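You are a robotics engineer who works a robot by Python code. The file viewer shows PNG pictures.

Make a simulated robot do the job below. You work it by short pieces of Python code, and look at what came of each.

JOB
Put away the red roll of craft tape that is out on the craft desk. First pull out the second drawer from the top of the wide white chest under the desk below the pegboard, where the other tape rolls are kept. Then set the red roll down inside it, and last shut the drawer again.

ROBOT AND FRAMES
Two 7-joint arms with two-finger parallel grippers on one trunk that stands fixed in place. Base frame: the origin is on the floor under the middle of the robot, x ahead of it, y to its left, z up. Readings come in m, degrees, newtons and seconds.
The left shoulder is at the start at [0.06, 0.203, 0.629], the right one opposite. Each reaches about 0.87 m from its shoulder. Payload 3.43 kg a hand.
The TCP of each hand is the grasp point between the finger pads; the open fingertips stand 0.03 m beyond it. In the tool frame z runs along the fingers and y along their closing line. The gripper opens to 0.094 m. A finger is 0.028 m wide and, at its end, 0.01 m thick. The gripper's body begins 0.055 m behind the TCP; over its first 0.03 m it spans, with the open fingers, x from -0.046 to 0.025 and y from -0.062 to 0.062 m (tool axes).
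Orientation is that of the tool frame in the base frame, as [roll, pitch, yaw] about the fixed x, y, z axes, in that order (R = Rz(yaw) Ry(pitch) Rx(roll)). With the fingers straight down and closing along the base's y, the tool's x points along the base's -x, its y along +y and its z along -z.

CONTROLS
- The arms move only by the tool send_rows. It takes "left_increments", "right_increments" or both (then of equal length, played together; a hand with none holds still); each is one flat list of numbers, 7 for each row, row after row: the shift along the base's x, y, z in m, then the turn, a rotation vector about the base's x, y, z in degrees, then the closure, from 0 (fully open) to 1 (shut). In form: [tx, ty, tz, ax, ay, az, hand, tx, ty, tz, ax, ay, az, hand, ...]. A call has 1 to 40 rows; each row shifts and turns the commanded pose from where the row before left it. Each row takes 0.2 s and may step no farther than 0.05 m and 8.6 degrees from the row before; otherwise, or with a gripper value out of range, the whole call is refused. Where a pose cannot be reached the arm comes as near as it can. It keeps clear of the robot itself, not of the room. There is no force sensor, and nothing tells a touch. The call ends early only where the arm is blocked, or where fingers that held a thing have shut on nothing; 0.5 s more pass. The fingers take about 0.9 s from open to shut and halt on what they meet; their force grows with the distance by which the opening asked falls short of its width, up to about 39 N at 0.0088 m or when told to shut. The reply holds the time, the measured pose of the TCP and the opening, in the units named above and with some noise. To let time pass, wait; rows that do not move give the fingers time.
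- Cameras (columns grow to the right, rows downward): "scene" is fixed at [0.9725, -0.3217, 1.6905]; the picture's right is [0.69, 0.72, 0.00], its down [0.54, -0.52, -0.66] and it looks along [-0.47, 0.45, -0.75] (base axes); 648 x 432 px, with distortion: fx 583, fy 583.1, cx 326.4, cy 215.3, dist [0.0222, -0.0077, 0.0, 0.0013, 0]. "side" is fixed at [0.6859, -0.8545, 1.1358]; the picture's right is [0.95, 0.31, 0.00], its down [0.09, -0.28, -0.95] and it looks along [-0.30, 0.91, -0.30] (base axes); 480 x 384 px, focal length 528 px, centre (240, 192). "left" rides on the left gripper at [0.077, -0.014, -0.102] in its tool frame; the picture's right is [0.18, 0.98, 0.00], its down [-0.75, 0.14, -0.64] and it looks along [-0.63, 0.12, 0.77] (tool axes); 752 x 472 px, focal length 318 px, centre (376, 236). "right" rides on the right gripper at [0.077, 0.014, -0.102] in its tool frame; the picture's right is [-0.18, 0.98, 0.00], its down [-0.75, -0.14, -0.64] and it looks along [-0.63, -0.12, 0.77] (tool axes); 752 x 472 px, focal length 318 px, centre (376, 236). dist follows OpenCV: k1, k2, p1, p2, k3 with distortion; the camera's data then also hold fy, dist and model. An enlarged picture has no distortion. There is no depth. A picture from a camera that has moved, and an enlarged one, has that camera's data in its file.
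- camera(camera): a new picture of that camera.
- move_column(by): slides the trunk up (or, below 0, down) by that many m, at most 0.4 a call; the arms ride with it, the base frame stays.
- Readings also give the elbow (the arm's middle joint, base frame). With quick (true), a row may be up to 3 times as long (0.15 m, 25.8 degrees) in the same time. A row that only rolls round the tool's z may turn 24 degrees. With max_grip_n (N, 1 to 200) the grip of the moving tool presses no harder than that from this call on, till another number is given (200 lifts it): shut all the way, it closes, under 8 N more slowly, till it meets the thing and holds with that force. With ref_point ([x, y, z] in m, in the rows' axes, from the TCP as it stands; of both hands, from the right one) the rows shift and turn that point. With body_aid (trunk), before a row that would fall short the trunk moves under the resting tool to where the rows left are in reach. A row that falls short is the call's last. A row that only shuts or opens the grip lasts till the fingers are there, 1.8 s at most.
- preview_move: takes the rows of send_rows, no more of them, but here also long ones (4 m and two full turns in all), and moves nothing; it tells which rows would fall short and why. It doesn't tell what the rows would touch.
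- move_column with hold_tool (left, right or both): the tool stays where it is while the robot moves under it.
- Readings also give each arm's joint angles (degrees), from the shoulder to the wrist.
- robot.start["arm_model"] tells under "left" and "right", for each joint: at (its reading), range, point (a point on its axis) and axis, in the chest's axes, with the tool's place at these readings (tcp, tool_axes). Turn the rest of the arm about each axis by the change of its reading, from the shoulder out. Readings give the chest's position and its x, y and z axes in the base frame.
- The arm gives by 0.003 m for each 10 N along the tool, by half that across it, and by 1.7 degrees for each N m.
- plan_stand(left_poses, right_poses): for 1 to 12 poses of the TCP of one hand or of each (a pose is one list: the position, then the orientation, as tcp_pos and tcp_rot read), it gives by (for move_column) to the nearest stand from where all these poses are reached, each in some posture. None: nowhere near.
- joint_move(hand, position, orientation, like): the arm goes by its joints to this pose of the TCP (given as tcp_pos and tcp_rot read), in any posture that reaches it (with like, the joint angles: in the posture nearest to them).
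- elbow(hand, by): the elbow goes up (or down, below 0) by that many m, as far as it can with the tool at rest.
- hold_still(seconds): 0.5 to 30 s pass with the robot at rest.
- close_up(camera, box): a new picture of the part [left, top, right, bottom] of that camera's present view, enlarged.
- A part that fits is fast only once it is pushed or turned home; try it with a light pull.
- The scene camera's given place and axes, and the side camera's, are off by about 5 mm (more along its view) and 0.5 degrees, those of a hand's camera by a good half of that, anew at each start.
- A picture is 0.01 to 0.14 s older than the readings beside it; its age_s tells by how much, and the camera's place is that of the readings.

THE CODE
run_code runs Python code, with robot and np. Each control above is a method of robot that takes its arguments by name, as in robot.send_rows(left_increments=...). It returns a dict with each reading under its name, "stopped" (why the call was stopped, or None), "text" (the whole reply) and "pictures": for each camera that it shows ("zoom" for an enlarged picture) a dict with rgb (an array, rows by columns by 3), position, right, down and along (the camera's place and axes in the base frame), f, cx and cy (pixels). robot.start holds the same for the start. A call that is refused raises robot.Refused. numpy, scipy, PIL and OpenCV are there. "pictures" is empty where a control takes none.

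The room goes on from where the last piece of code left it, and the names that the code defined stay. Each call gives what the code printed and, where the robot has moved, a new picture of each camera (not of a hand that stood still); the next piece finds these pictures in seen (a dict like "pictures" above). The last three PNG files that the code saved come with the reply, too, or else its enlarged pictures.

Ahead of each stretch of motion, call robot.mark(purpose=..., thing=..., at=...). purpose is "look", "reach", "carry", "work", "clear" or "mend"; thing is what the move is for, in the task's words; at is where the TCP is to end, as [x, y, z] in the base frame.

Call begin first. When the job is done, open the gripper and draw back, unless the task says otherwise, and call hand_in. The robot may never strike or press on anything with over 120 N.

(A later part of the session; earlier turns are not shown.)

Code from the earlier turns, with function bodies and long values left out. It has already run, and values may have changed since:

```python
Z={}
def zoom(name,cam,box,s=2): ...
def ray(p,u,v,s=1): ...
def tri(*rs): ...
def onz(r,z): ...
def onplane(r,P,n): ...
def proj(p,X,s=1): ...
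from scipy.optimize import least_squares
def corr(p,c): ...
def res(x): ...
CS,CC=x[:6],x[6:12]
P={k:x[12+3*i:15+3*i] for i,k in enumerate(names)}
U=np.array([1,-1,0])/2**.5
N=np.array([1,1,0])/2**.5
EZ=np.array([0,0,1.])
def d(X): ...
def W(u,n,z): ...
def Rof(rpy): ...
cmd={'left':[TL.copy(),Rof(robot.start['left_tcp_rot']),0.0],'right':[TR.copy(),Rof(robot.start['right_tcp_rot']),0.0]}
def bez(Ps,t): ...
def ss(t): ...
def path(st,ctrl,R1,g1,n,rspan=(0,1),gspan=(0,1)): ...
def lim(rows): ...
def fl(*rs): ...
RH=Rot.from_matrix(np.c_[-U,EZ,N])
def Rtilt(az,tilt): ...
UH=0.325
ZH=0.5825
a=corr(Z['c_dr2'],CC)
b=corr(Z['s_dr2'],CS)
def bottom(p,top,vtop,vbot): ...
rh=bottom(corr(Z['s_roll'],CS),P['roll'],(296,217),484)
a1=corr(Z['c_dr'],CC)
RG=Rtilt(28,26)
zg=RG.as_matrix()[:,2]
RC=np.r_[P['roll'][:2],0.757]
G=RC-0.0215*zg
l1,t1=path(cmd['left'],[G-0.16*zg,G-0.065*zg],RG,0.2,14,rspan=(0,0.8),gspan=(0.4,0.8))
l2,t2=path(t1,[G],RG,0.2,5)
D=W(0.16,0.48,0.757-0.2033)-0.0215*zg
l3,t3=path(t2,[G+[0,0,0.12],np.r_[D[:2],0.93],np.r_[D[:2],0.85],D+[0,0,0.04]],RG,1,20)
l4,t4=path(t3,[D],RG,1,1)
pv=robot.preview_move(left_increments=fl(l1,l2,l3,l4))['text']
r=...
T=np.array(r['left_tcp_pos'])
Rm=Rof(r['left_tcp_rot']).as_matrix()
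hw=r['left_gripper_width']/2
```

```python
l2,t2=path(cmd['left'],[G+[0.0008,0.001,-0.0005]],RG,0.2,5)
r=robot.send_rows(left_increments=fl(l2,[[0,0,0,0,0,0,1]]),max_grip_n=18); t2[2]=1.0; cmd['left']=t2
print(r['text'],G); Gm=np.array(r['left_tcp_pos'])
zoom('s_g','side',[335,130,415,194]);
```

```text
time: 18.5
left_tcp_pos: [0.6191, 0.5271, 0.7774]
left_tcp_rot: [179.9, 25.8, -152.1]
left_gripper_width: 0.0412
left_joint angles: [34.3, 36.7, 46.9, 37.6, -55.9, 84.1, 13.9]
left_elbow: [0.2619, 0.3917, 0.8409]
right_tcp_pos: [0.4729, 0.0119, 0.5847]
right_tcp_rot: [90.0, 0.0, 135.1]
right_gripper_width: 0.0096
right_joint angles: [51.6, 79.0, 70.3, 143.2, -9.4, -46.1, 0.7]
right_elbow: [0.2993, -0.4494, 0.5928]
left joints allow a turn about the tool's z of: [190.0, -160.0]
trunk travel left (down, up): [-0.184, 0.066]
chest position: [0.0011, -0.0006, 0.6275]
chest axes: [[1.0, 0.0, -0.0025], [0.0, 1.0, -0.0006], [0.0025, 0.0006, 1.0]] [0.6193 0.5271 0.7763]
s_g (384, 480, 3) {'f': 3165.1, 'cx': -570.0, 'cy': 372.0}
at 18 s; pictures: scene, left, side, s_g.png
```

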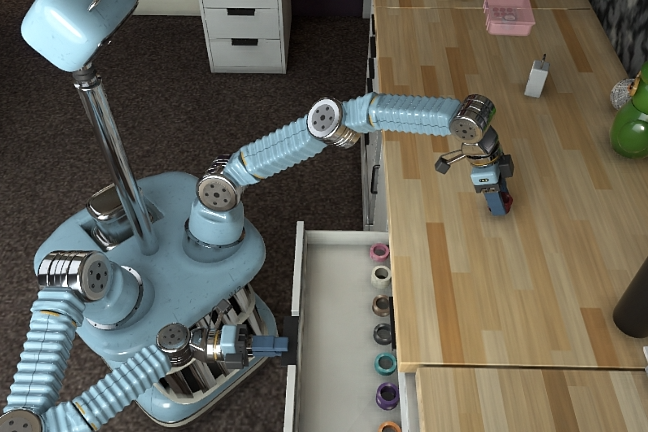

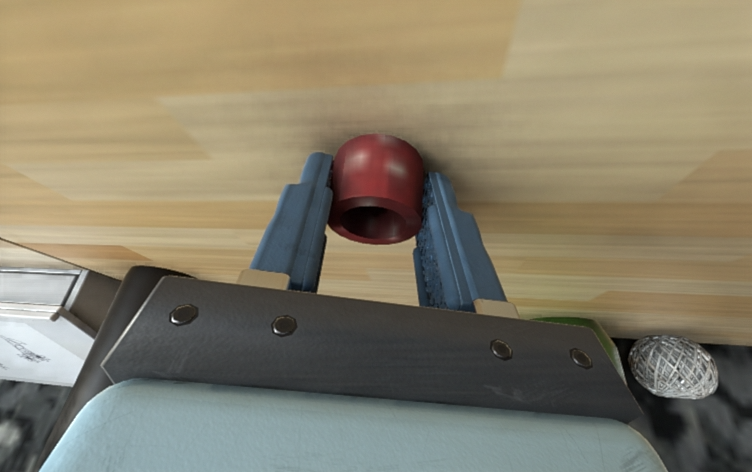

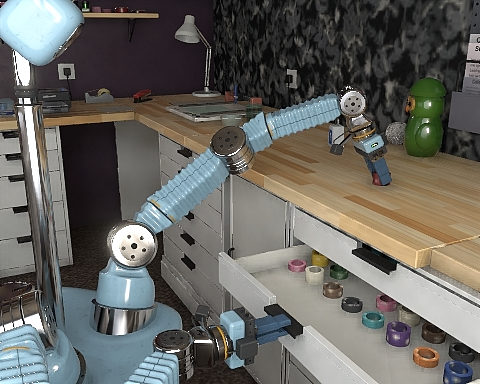

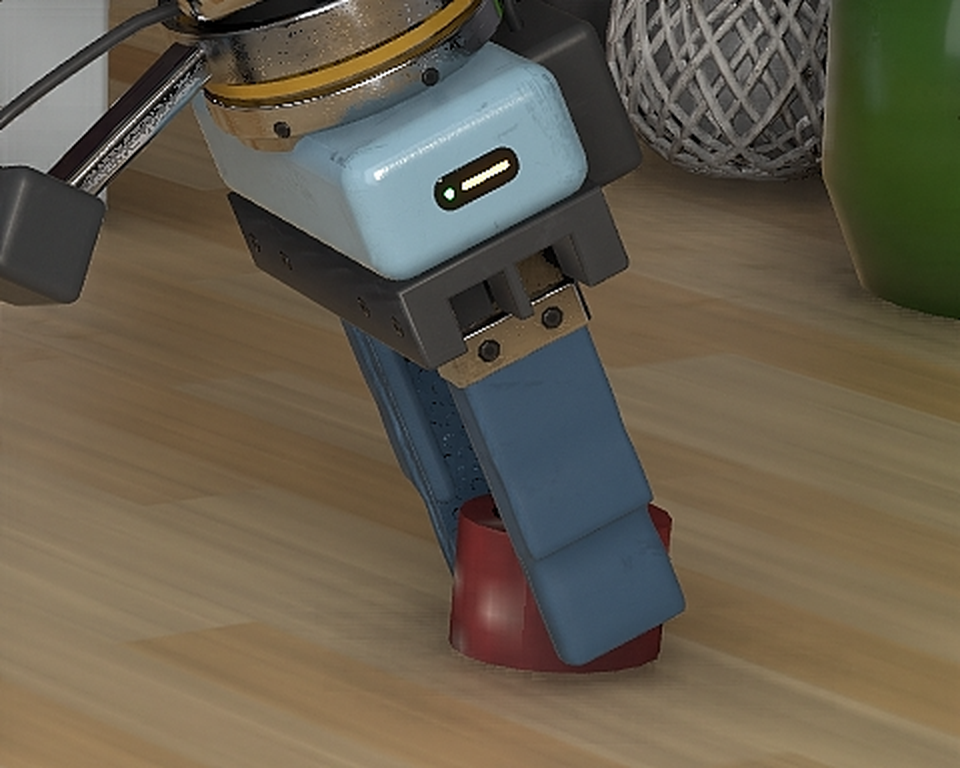

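```python
D=W(0.165,0.485,0.757)-0.0215*zg; D[2]=cmd['left'][0][2]-0.2033+0.0005
p0=cmd['left'][0]
l3,t3=path(cmd['left'],[p0+[0,0,0.11]-0.02*N,np.r_[D[:2],0.90],np.r_[D[:2],0.87]-0.015*N,np.r_[D[:2],0.66],D],RG,1,22)
pp=p0+np.cumsum(l3[:,:3],axis=0)
print(np.array([d(q) for q in pp]),lim(l3))
ok=all(q[2]>0.795 for q in pp[3:] if d(q)[1]>0.535)
pv=robot.preview_move(left_increments=fl(l3))['text']; print(pv,ok)
if ok and 'every row' in pv:
    robot.mark(purpose='carry',thing='red roll of craft tape into the open drawer',at=[float(v) for v in D])
    r=robot.send_rows(left_increments=fl(l3)); cmd['left']=t3
    print(r['text'],D)
    zoom('s_p','side',[250,250,330,314]); zoom('l_p','left',[260,110,500,260])
```

```text
[[0.0651 0.8112 0.7791]
 [0.0656 0.808  0.7881]
 [0.0673 0.7999 0.8013]
 [0.0712 0.7844 0.8168]
 [0.0779 0.7599 0.8325]
 [0.0872 0.7267 0.8465]
 [0.0986 0.6869 0.8571]
 [0.111  0.6439 0.8625]
 [0.1234 0.6014 0.8614]
 [0.1347 0.563  0.853 ]
 [0.144  0.5312 0.8368]
 [0.1512 0.5072 0.8132]
 [0.1561 0.4909 0.7833]
 [0.1592 0.4812 0.7489]
 [0.161  0.4764 0.7127]
 [0.1618 0.4748 0.6773]
 [0.1621 0.4747 0.6452]
 [0.1622 0.4752 0.6184]
 [0.1622 0.4757 0.5979]
 [0.1622 0.4759 0.5838]
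 [0.1622 0.476  0.5757]
 [0.1622 0.476  0.573 ]] (np.float64(0.0452), np.float64(0.0))
every row is in reach True
time: 23.2
left_tcp_pos: [0.4486, 0.2202, 0.5758]
left_tcp_rot: [179.9, 25.8, -152.1]
left_gripper_width: 0.0402
left_joint angles: [34.5, 12.2, 51.2, 131.8, -70.2, 48.8, 91.7]
left_elbow: [0.1522, 0.3458, 0.9297]
right_tcp_pos: [0.473, 0.0119, 0.5847]
right_tcp_rot: [90.0, 0.0, 135.1]
right_gripper_width: 0.0096
right_joint angles: [51.6, 79.0, 70.3, 143.1, -9.4, -46.0, 0.7]
right_elbow: [0.2978, -0.4482, 0.594]
left joints allow a turn about the tool's z of: [270.0, -80.0]
trunk travel left (down, up): [-0.184, 0.066]
chest position: [0.0007, -0.001, 0.6275]
chest axes: [[1.0, 0.0, -0.002], [0.0, 1.0, -0.0001], [0.002, 0.0001, 1.0]] [0.4513 0.2218 0.573 ]
s_p (384, 480, 3) {'f': 3165.1, 'cx': -60.0, 'cy': -348.0}
l_p (472, 752, 3) {'f': 996.1, 'cx': 363.5, 'cy': 395.8}
at 23 s; pictures: scene, left, side, s_p.png, l_p.png
```

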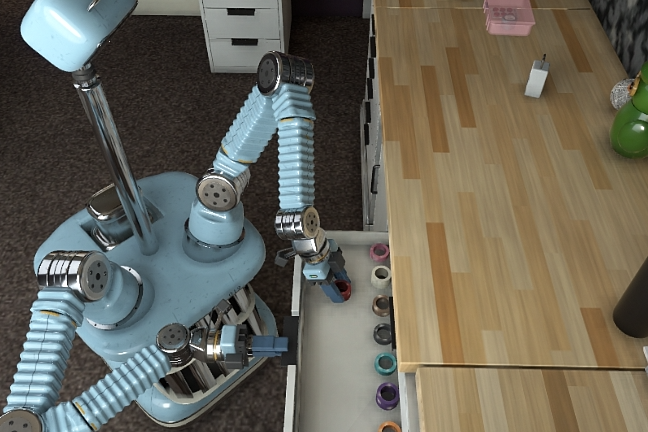

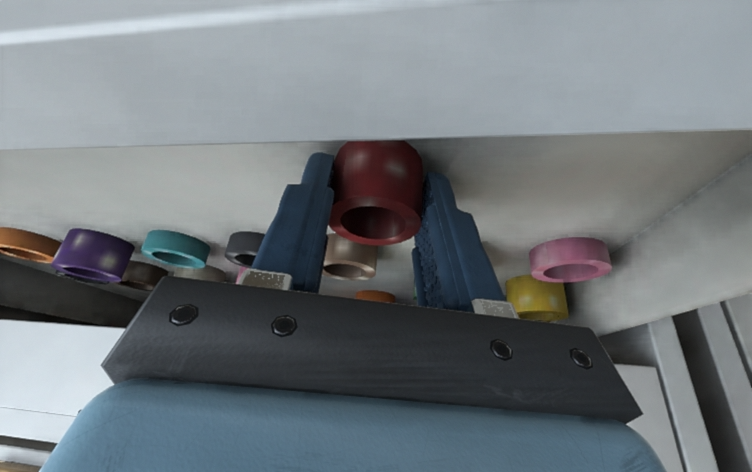

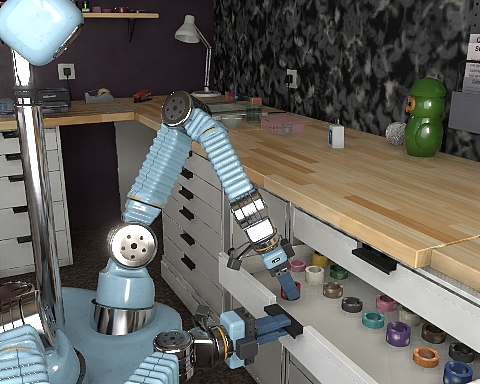

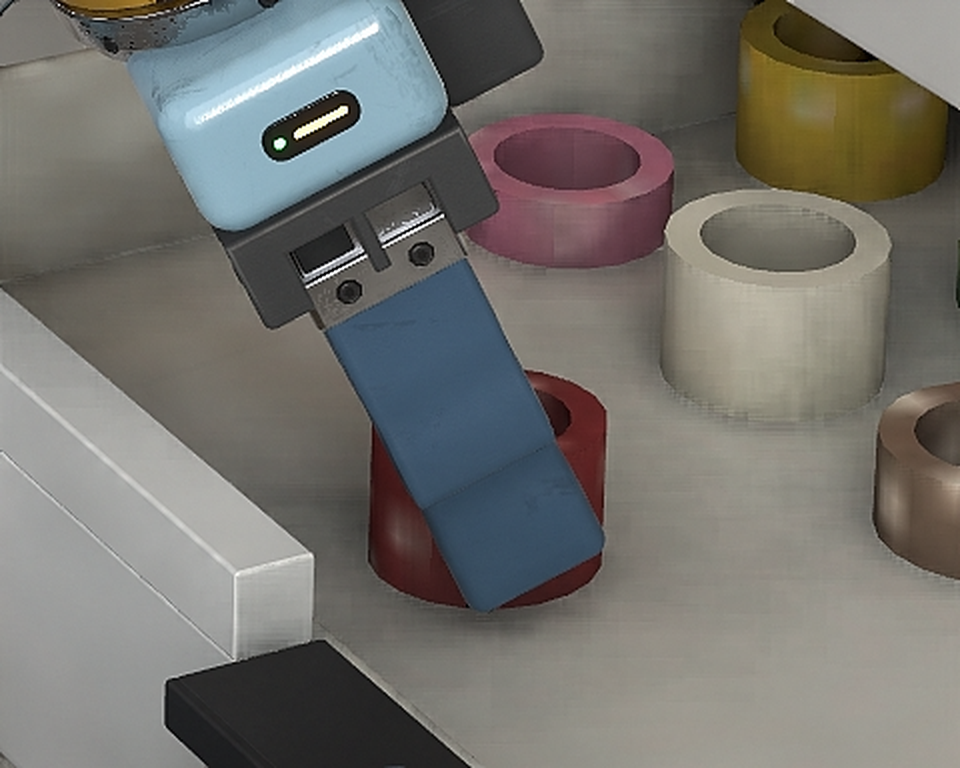

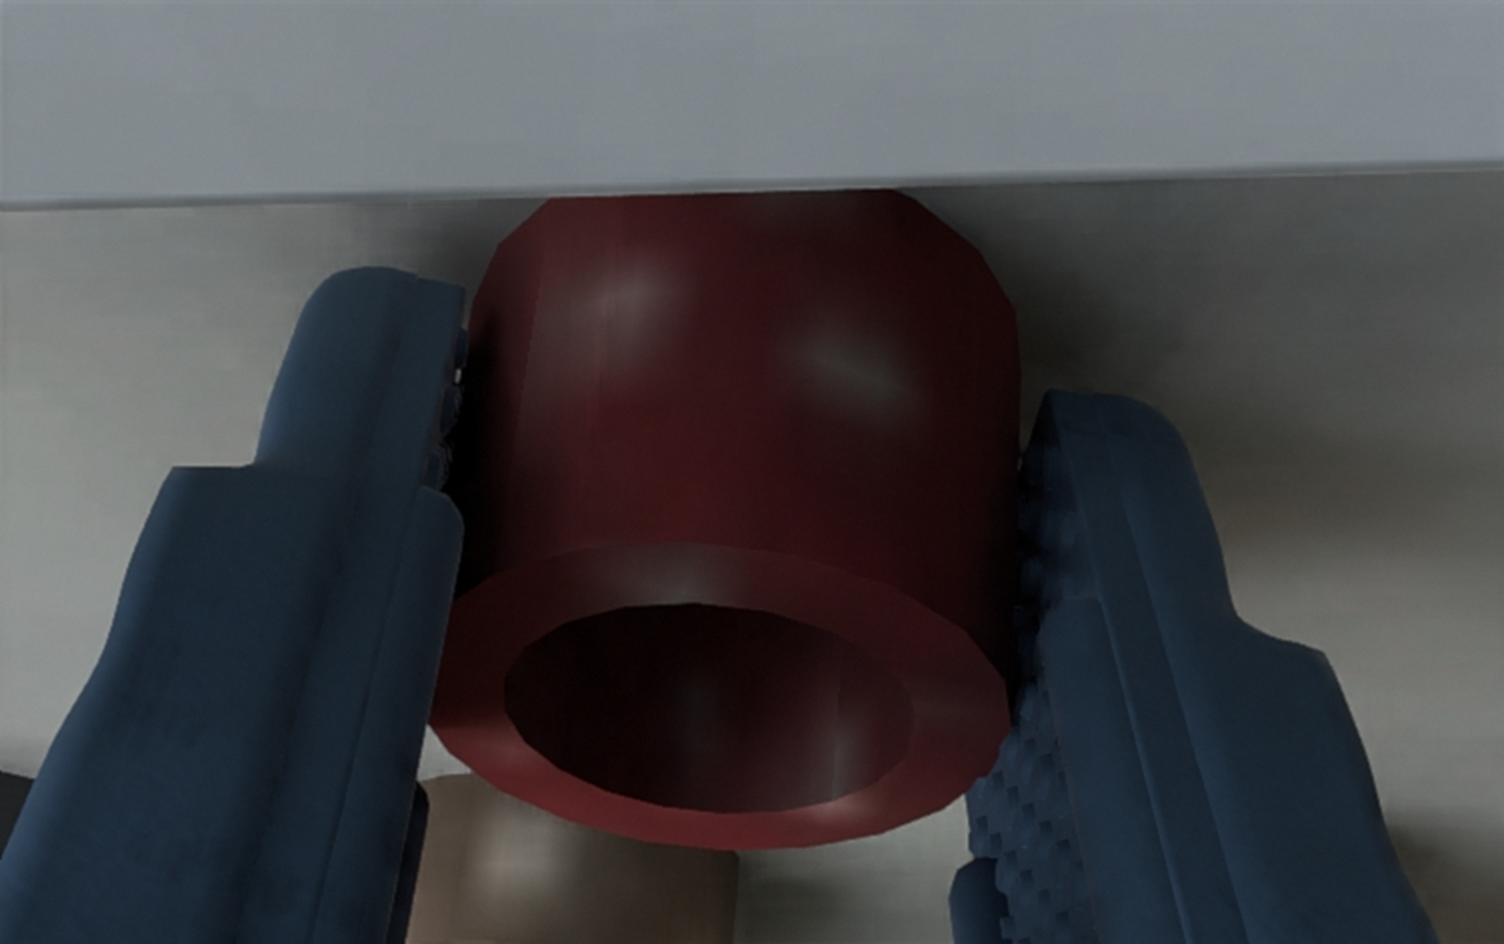

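```python
r=robot.send_rows(left_increments=[0,0,-0.0022,0,0,0,1]); cmd['left'][0]=cmd['left'][0]+[0,0,-0.0022]
print(r['left_tcp_pos'],r['left_gripper_width'],r['stopped'])
cmd['left'][2]=0.25
p0=cmd['left'][0]; E=p0+[0,0,0.16]-0.045*N-0.02*U
l5,t5=path(cmd['left'],[p0+[0,0,0.08],E],RG,0.0,8,gspan=(0.5,1))
pv=robot.preview_move(left_increments=fl(l5))['text']; print(pv)
assert 'every row' in pv
robot.mark(purpose='clear',thing='red roll of craft tape',at=[float(v) for v in E])
r=robot.send_rows(left_increments=fl([[0,0,0,0,0,0,0.25]],l5)); cmd['left']=t5
print(r['text'])
zoom('s_p','side',[250,250,330,314]);zoom('c_dr3','scene',[230,230,450,432]);
```

```text
[0.4485, 0.2204, 0.5757] 0.0402 None
every row is in reach
time: 26.8
left_tcp_pos: [0.404, 0.2052, 0.7323]
left_tcp_rot: [-180.0, 26.1, -151.8]
left_gripper_width: 0.0937
left_joint angles: [33.3, -14.1, 51.9, 120.1, -30.8, 58.6, 57.1]
left_elbow: [0.0222, 0.2632, 0.9676]
right_tcp_pos: [0.4732, 0.0121, 0.5847]
right_tcp_rot: [90.0, 0.0, 135.1]
right_gripper_width: 0.0096
right_joint angles: [51.6, 79.1, 70.2, 143.0, -9.5, -45.9, 0.7]
right_elbow: [0.2978, -0.4482, 0.594]
left joints allow a turn about the tool's z of: [240.0, -150.0]
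trunk travel left (down, up): [-0.184, 0.066]
chest position: [0.0006, 0.0002, 0.6267]
chest axes: [[1.0, 0.0, -0.0016], [0.0, 1.0, 0.0001], [0.0016, -0.0001, 1.0]]
s_p (384, 480, 3) {'f': 3165.1, 'cx': -60.0, 'cy': -348.0}
c_dr3 (436, 648, 3) {'f': 1263.1, 'cx': 294.6, 'cy': -31.9}
at 27 s; pictures: scene, left, side, s_p.png, c_dr3.png
```

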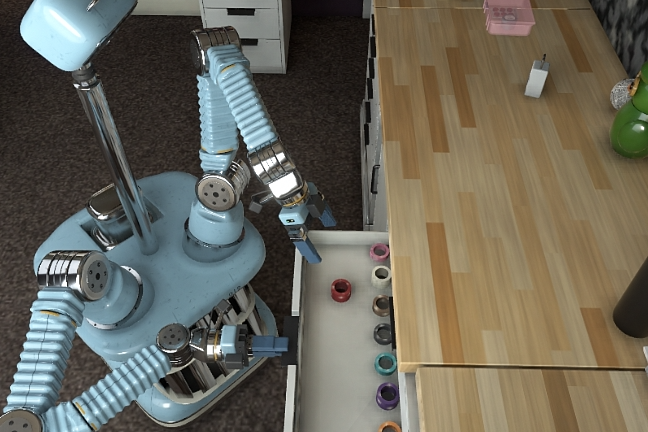

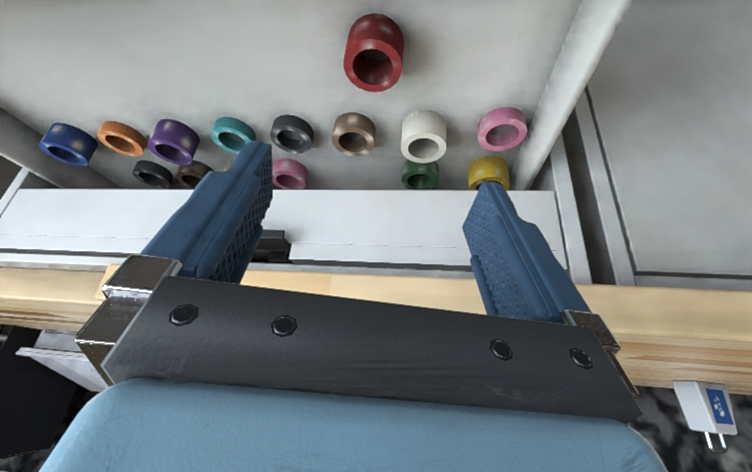

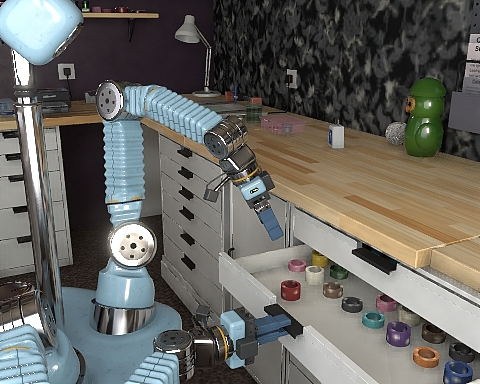

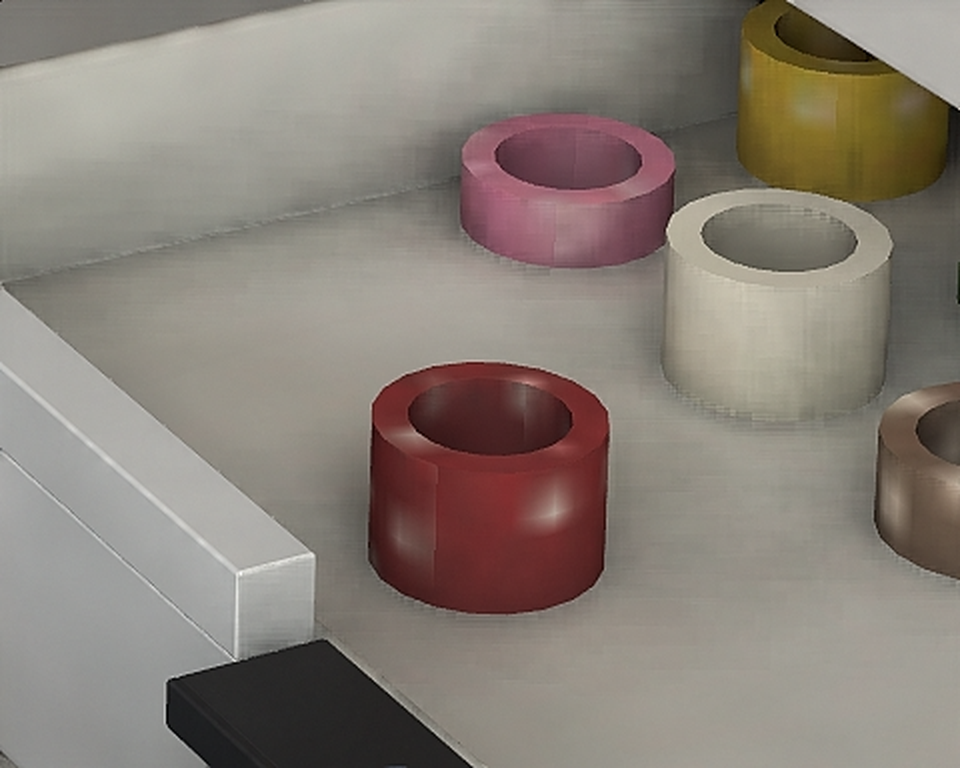

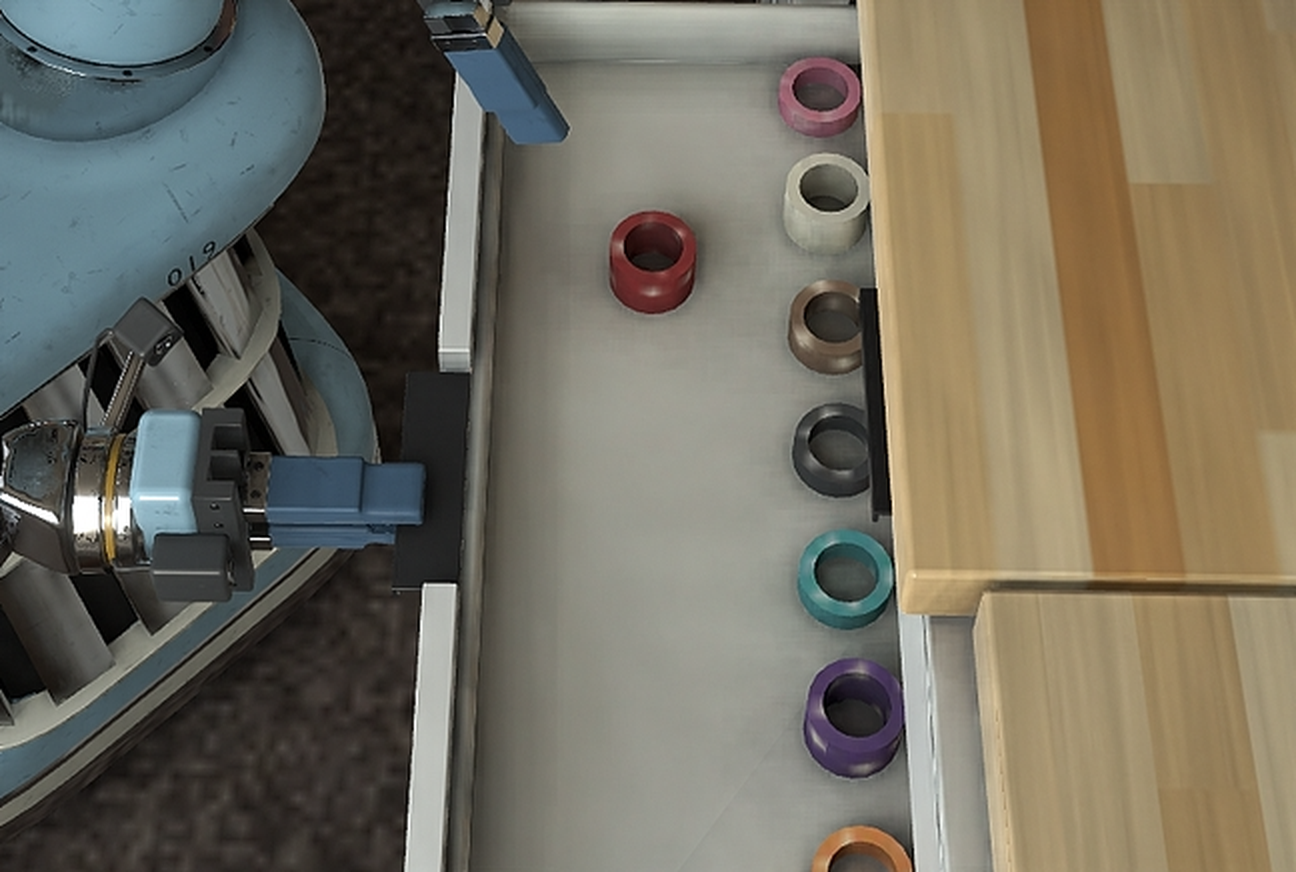

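```python
r4,s4=path(cmd['right'],[W(UH,0.565,ZH)],RH,1.0,15)
pv=robot.preview_move(right_increments=fl(r4))['text']; print(pv)
assert 'every row' in pv
robot.mark(purpose='work',thing='second drawer from the top: push it shut',at=[float(v) for v in s4[0]])
r=robot.send_rows(right_increments=fl(r4),max_grip_n=200); cmd['right']=s4
print(r['text']); print(d(np.array(r['right_tcp_pos'])))
zoom('s_shut','side',[320,270,400,334]);
```

```text
every row is in reach
time: 30.2
left_tcp_pos: [0.4044, 0.2051, 0.7321]
left_tcp_rot: [-179.9, 26.1, -151.8]
left_gripper_width: 0.0937
left_joint angles: [33.3, -14.0, 52.0, 120.1, -30.9, 58.6, 57.1]
left_elbow: [0.0253, 0.2646, 0.9679]
right_tcp_pos: [0.6273, 0.1672, 0.585]
right_tcp_rot: [90.0, 0.0, 135.4]
right_gripper_width: 0.0096
right_joint angles: [20.6, 88.6, 69.5, 100.0, -6.9, -34.8, 1.3]
right_elbow: [0.3915, -0.2836, 0.5942]
right joints allow a turn about the tool's z of: [220.0, -350.0]
trunk travel left (down, up): [-0.184, 0.066]
chest position: [0.0007, 0.0002, 0.6264]
chest axes: [[1.0, -0.0001, -0.0017], [0.0001, 1.0, 0.0], [0.0017, -0.0001, 1.0]]
[0.3253 0.5618 0.585 ]
s_shut (384, 480, 3) {'f': 3165.1, 'cx': -480.0, 'cy': -468.0}
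at 30 s; pictures: scene, right, side, s_shut.png
```

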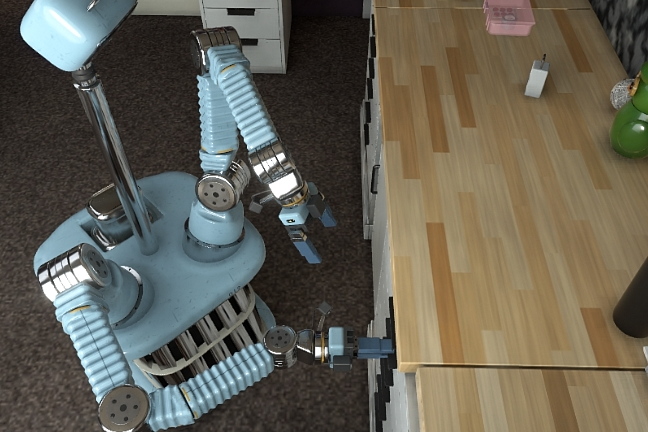

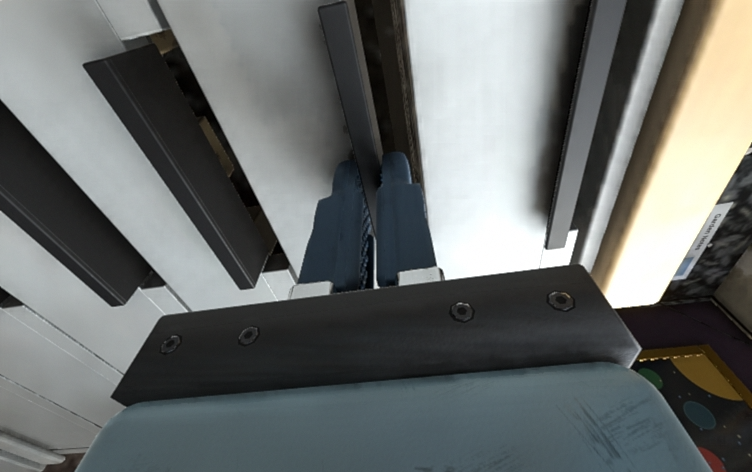

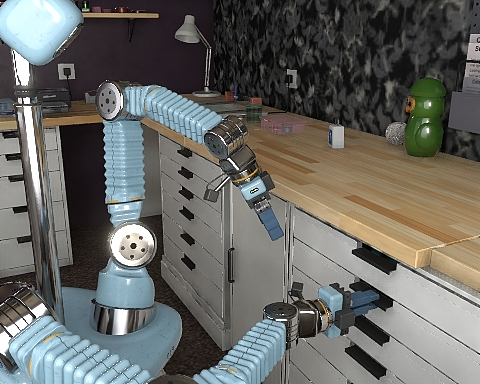

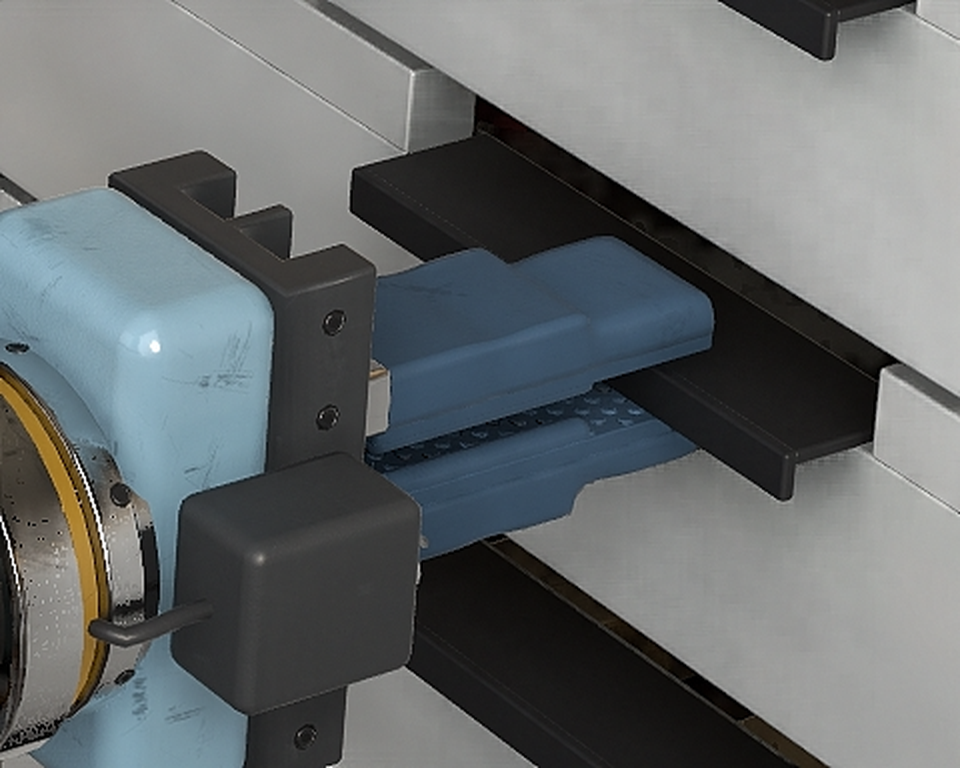

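```python
cmd['right'][2]=0.55
r5,s5=path(cmd['right'],[W(UH,0.43,ZH)],RH,0.0,7,gspan=(0.35,1))
robot.mark(purpose='clear',thing='handle of the shut drawer',at=[float(v) for v in s5[0]])
r=robot.send_rows(right_increments=fl([[0,0,0,0,0,0,0.55]],r5)); cmd['right']=s5
print(r['text'])
zoom('s_end','side',[335,265,415,329]);
```

```text
time: 33.3
left_tcp_pos: [0.4043, 0.2056, 0.7332]
left_tcp_rot: [-179.9, 26.1, -151.8]
left_gripper_width: 0.0937
left_joint angles: [33.3, -14.0, 52.0, 120.1, -30.8, 58.6, 57.1]
left_elbow: [0.0253, 0.2646, 0.9679]
right_tcp_pos: [0.5354, 0.0726, 0.5839]
right_tcp_rot: [90.2, 0.0, 135.3]
right_gripper_width: 0.0937
right_joint angles: [38.2, 81.9, 69.1, 127.7, -7.8, -44.0, 1.8]
right_elbow: [0.3506, -0.388, 0.5984]
right joints allow a turn about the tool's z of: [220.0, -330.0]
trunk travel left (down, up): [-0.184, 0.066]
chest position: [0.0009, 0.0003, 0.6264]
chest axes: [[1.0, 0.0, -0.002], [0.0, 1.0, 0.0], [0.002, 0.0, 1.0]]
s_end (384, 480, 3) {'f': 3165.1, 'cx': -570.0, 'cy': -438.0}
at 33 s; pictures: scene, right, side, s_end.png
```

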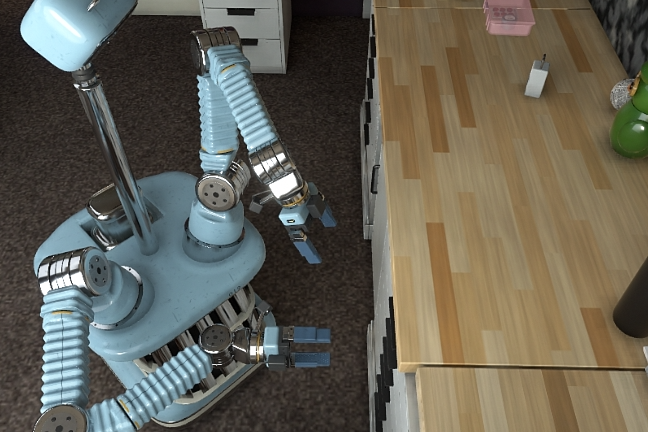

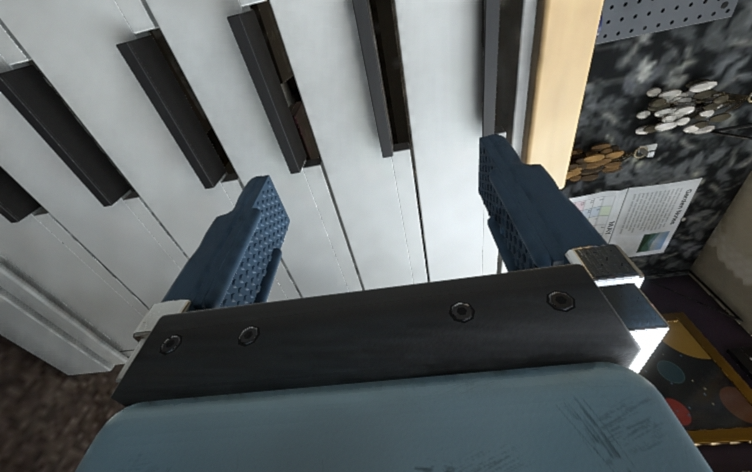

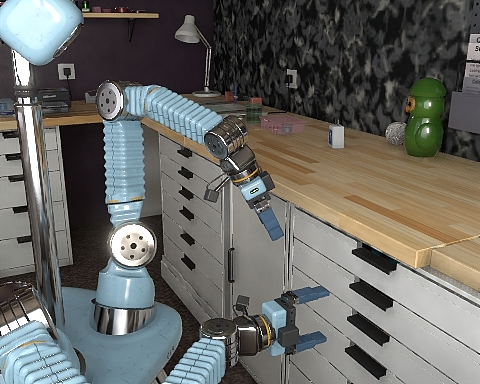

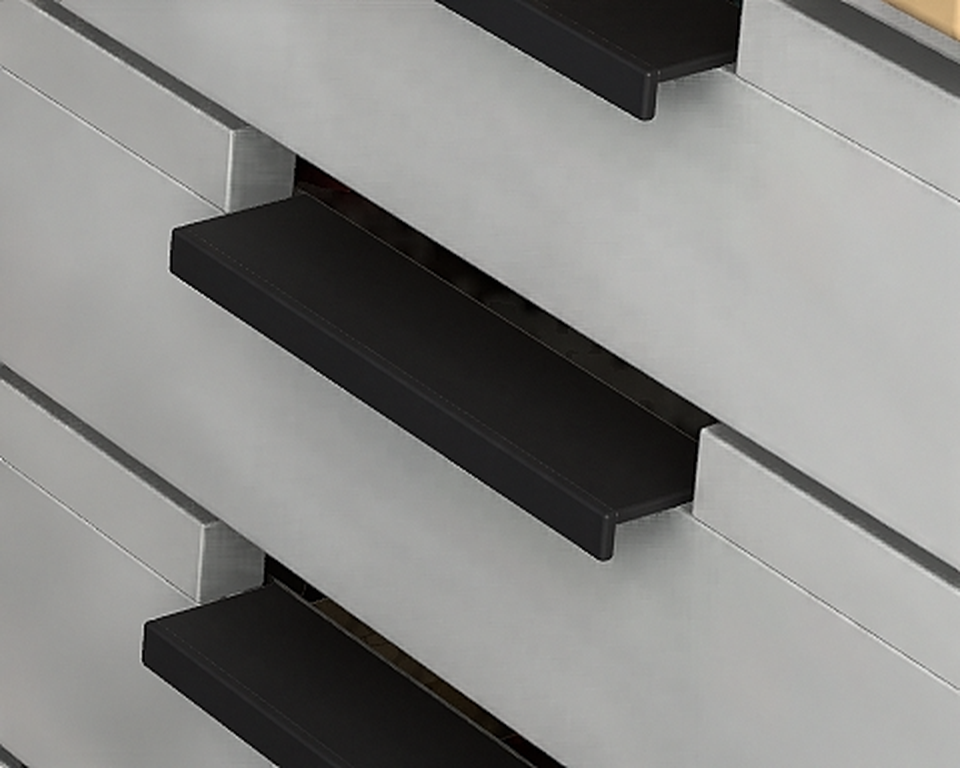

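Request:
hand_in()

```text
Handed in.
```

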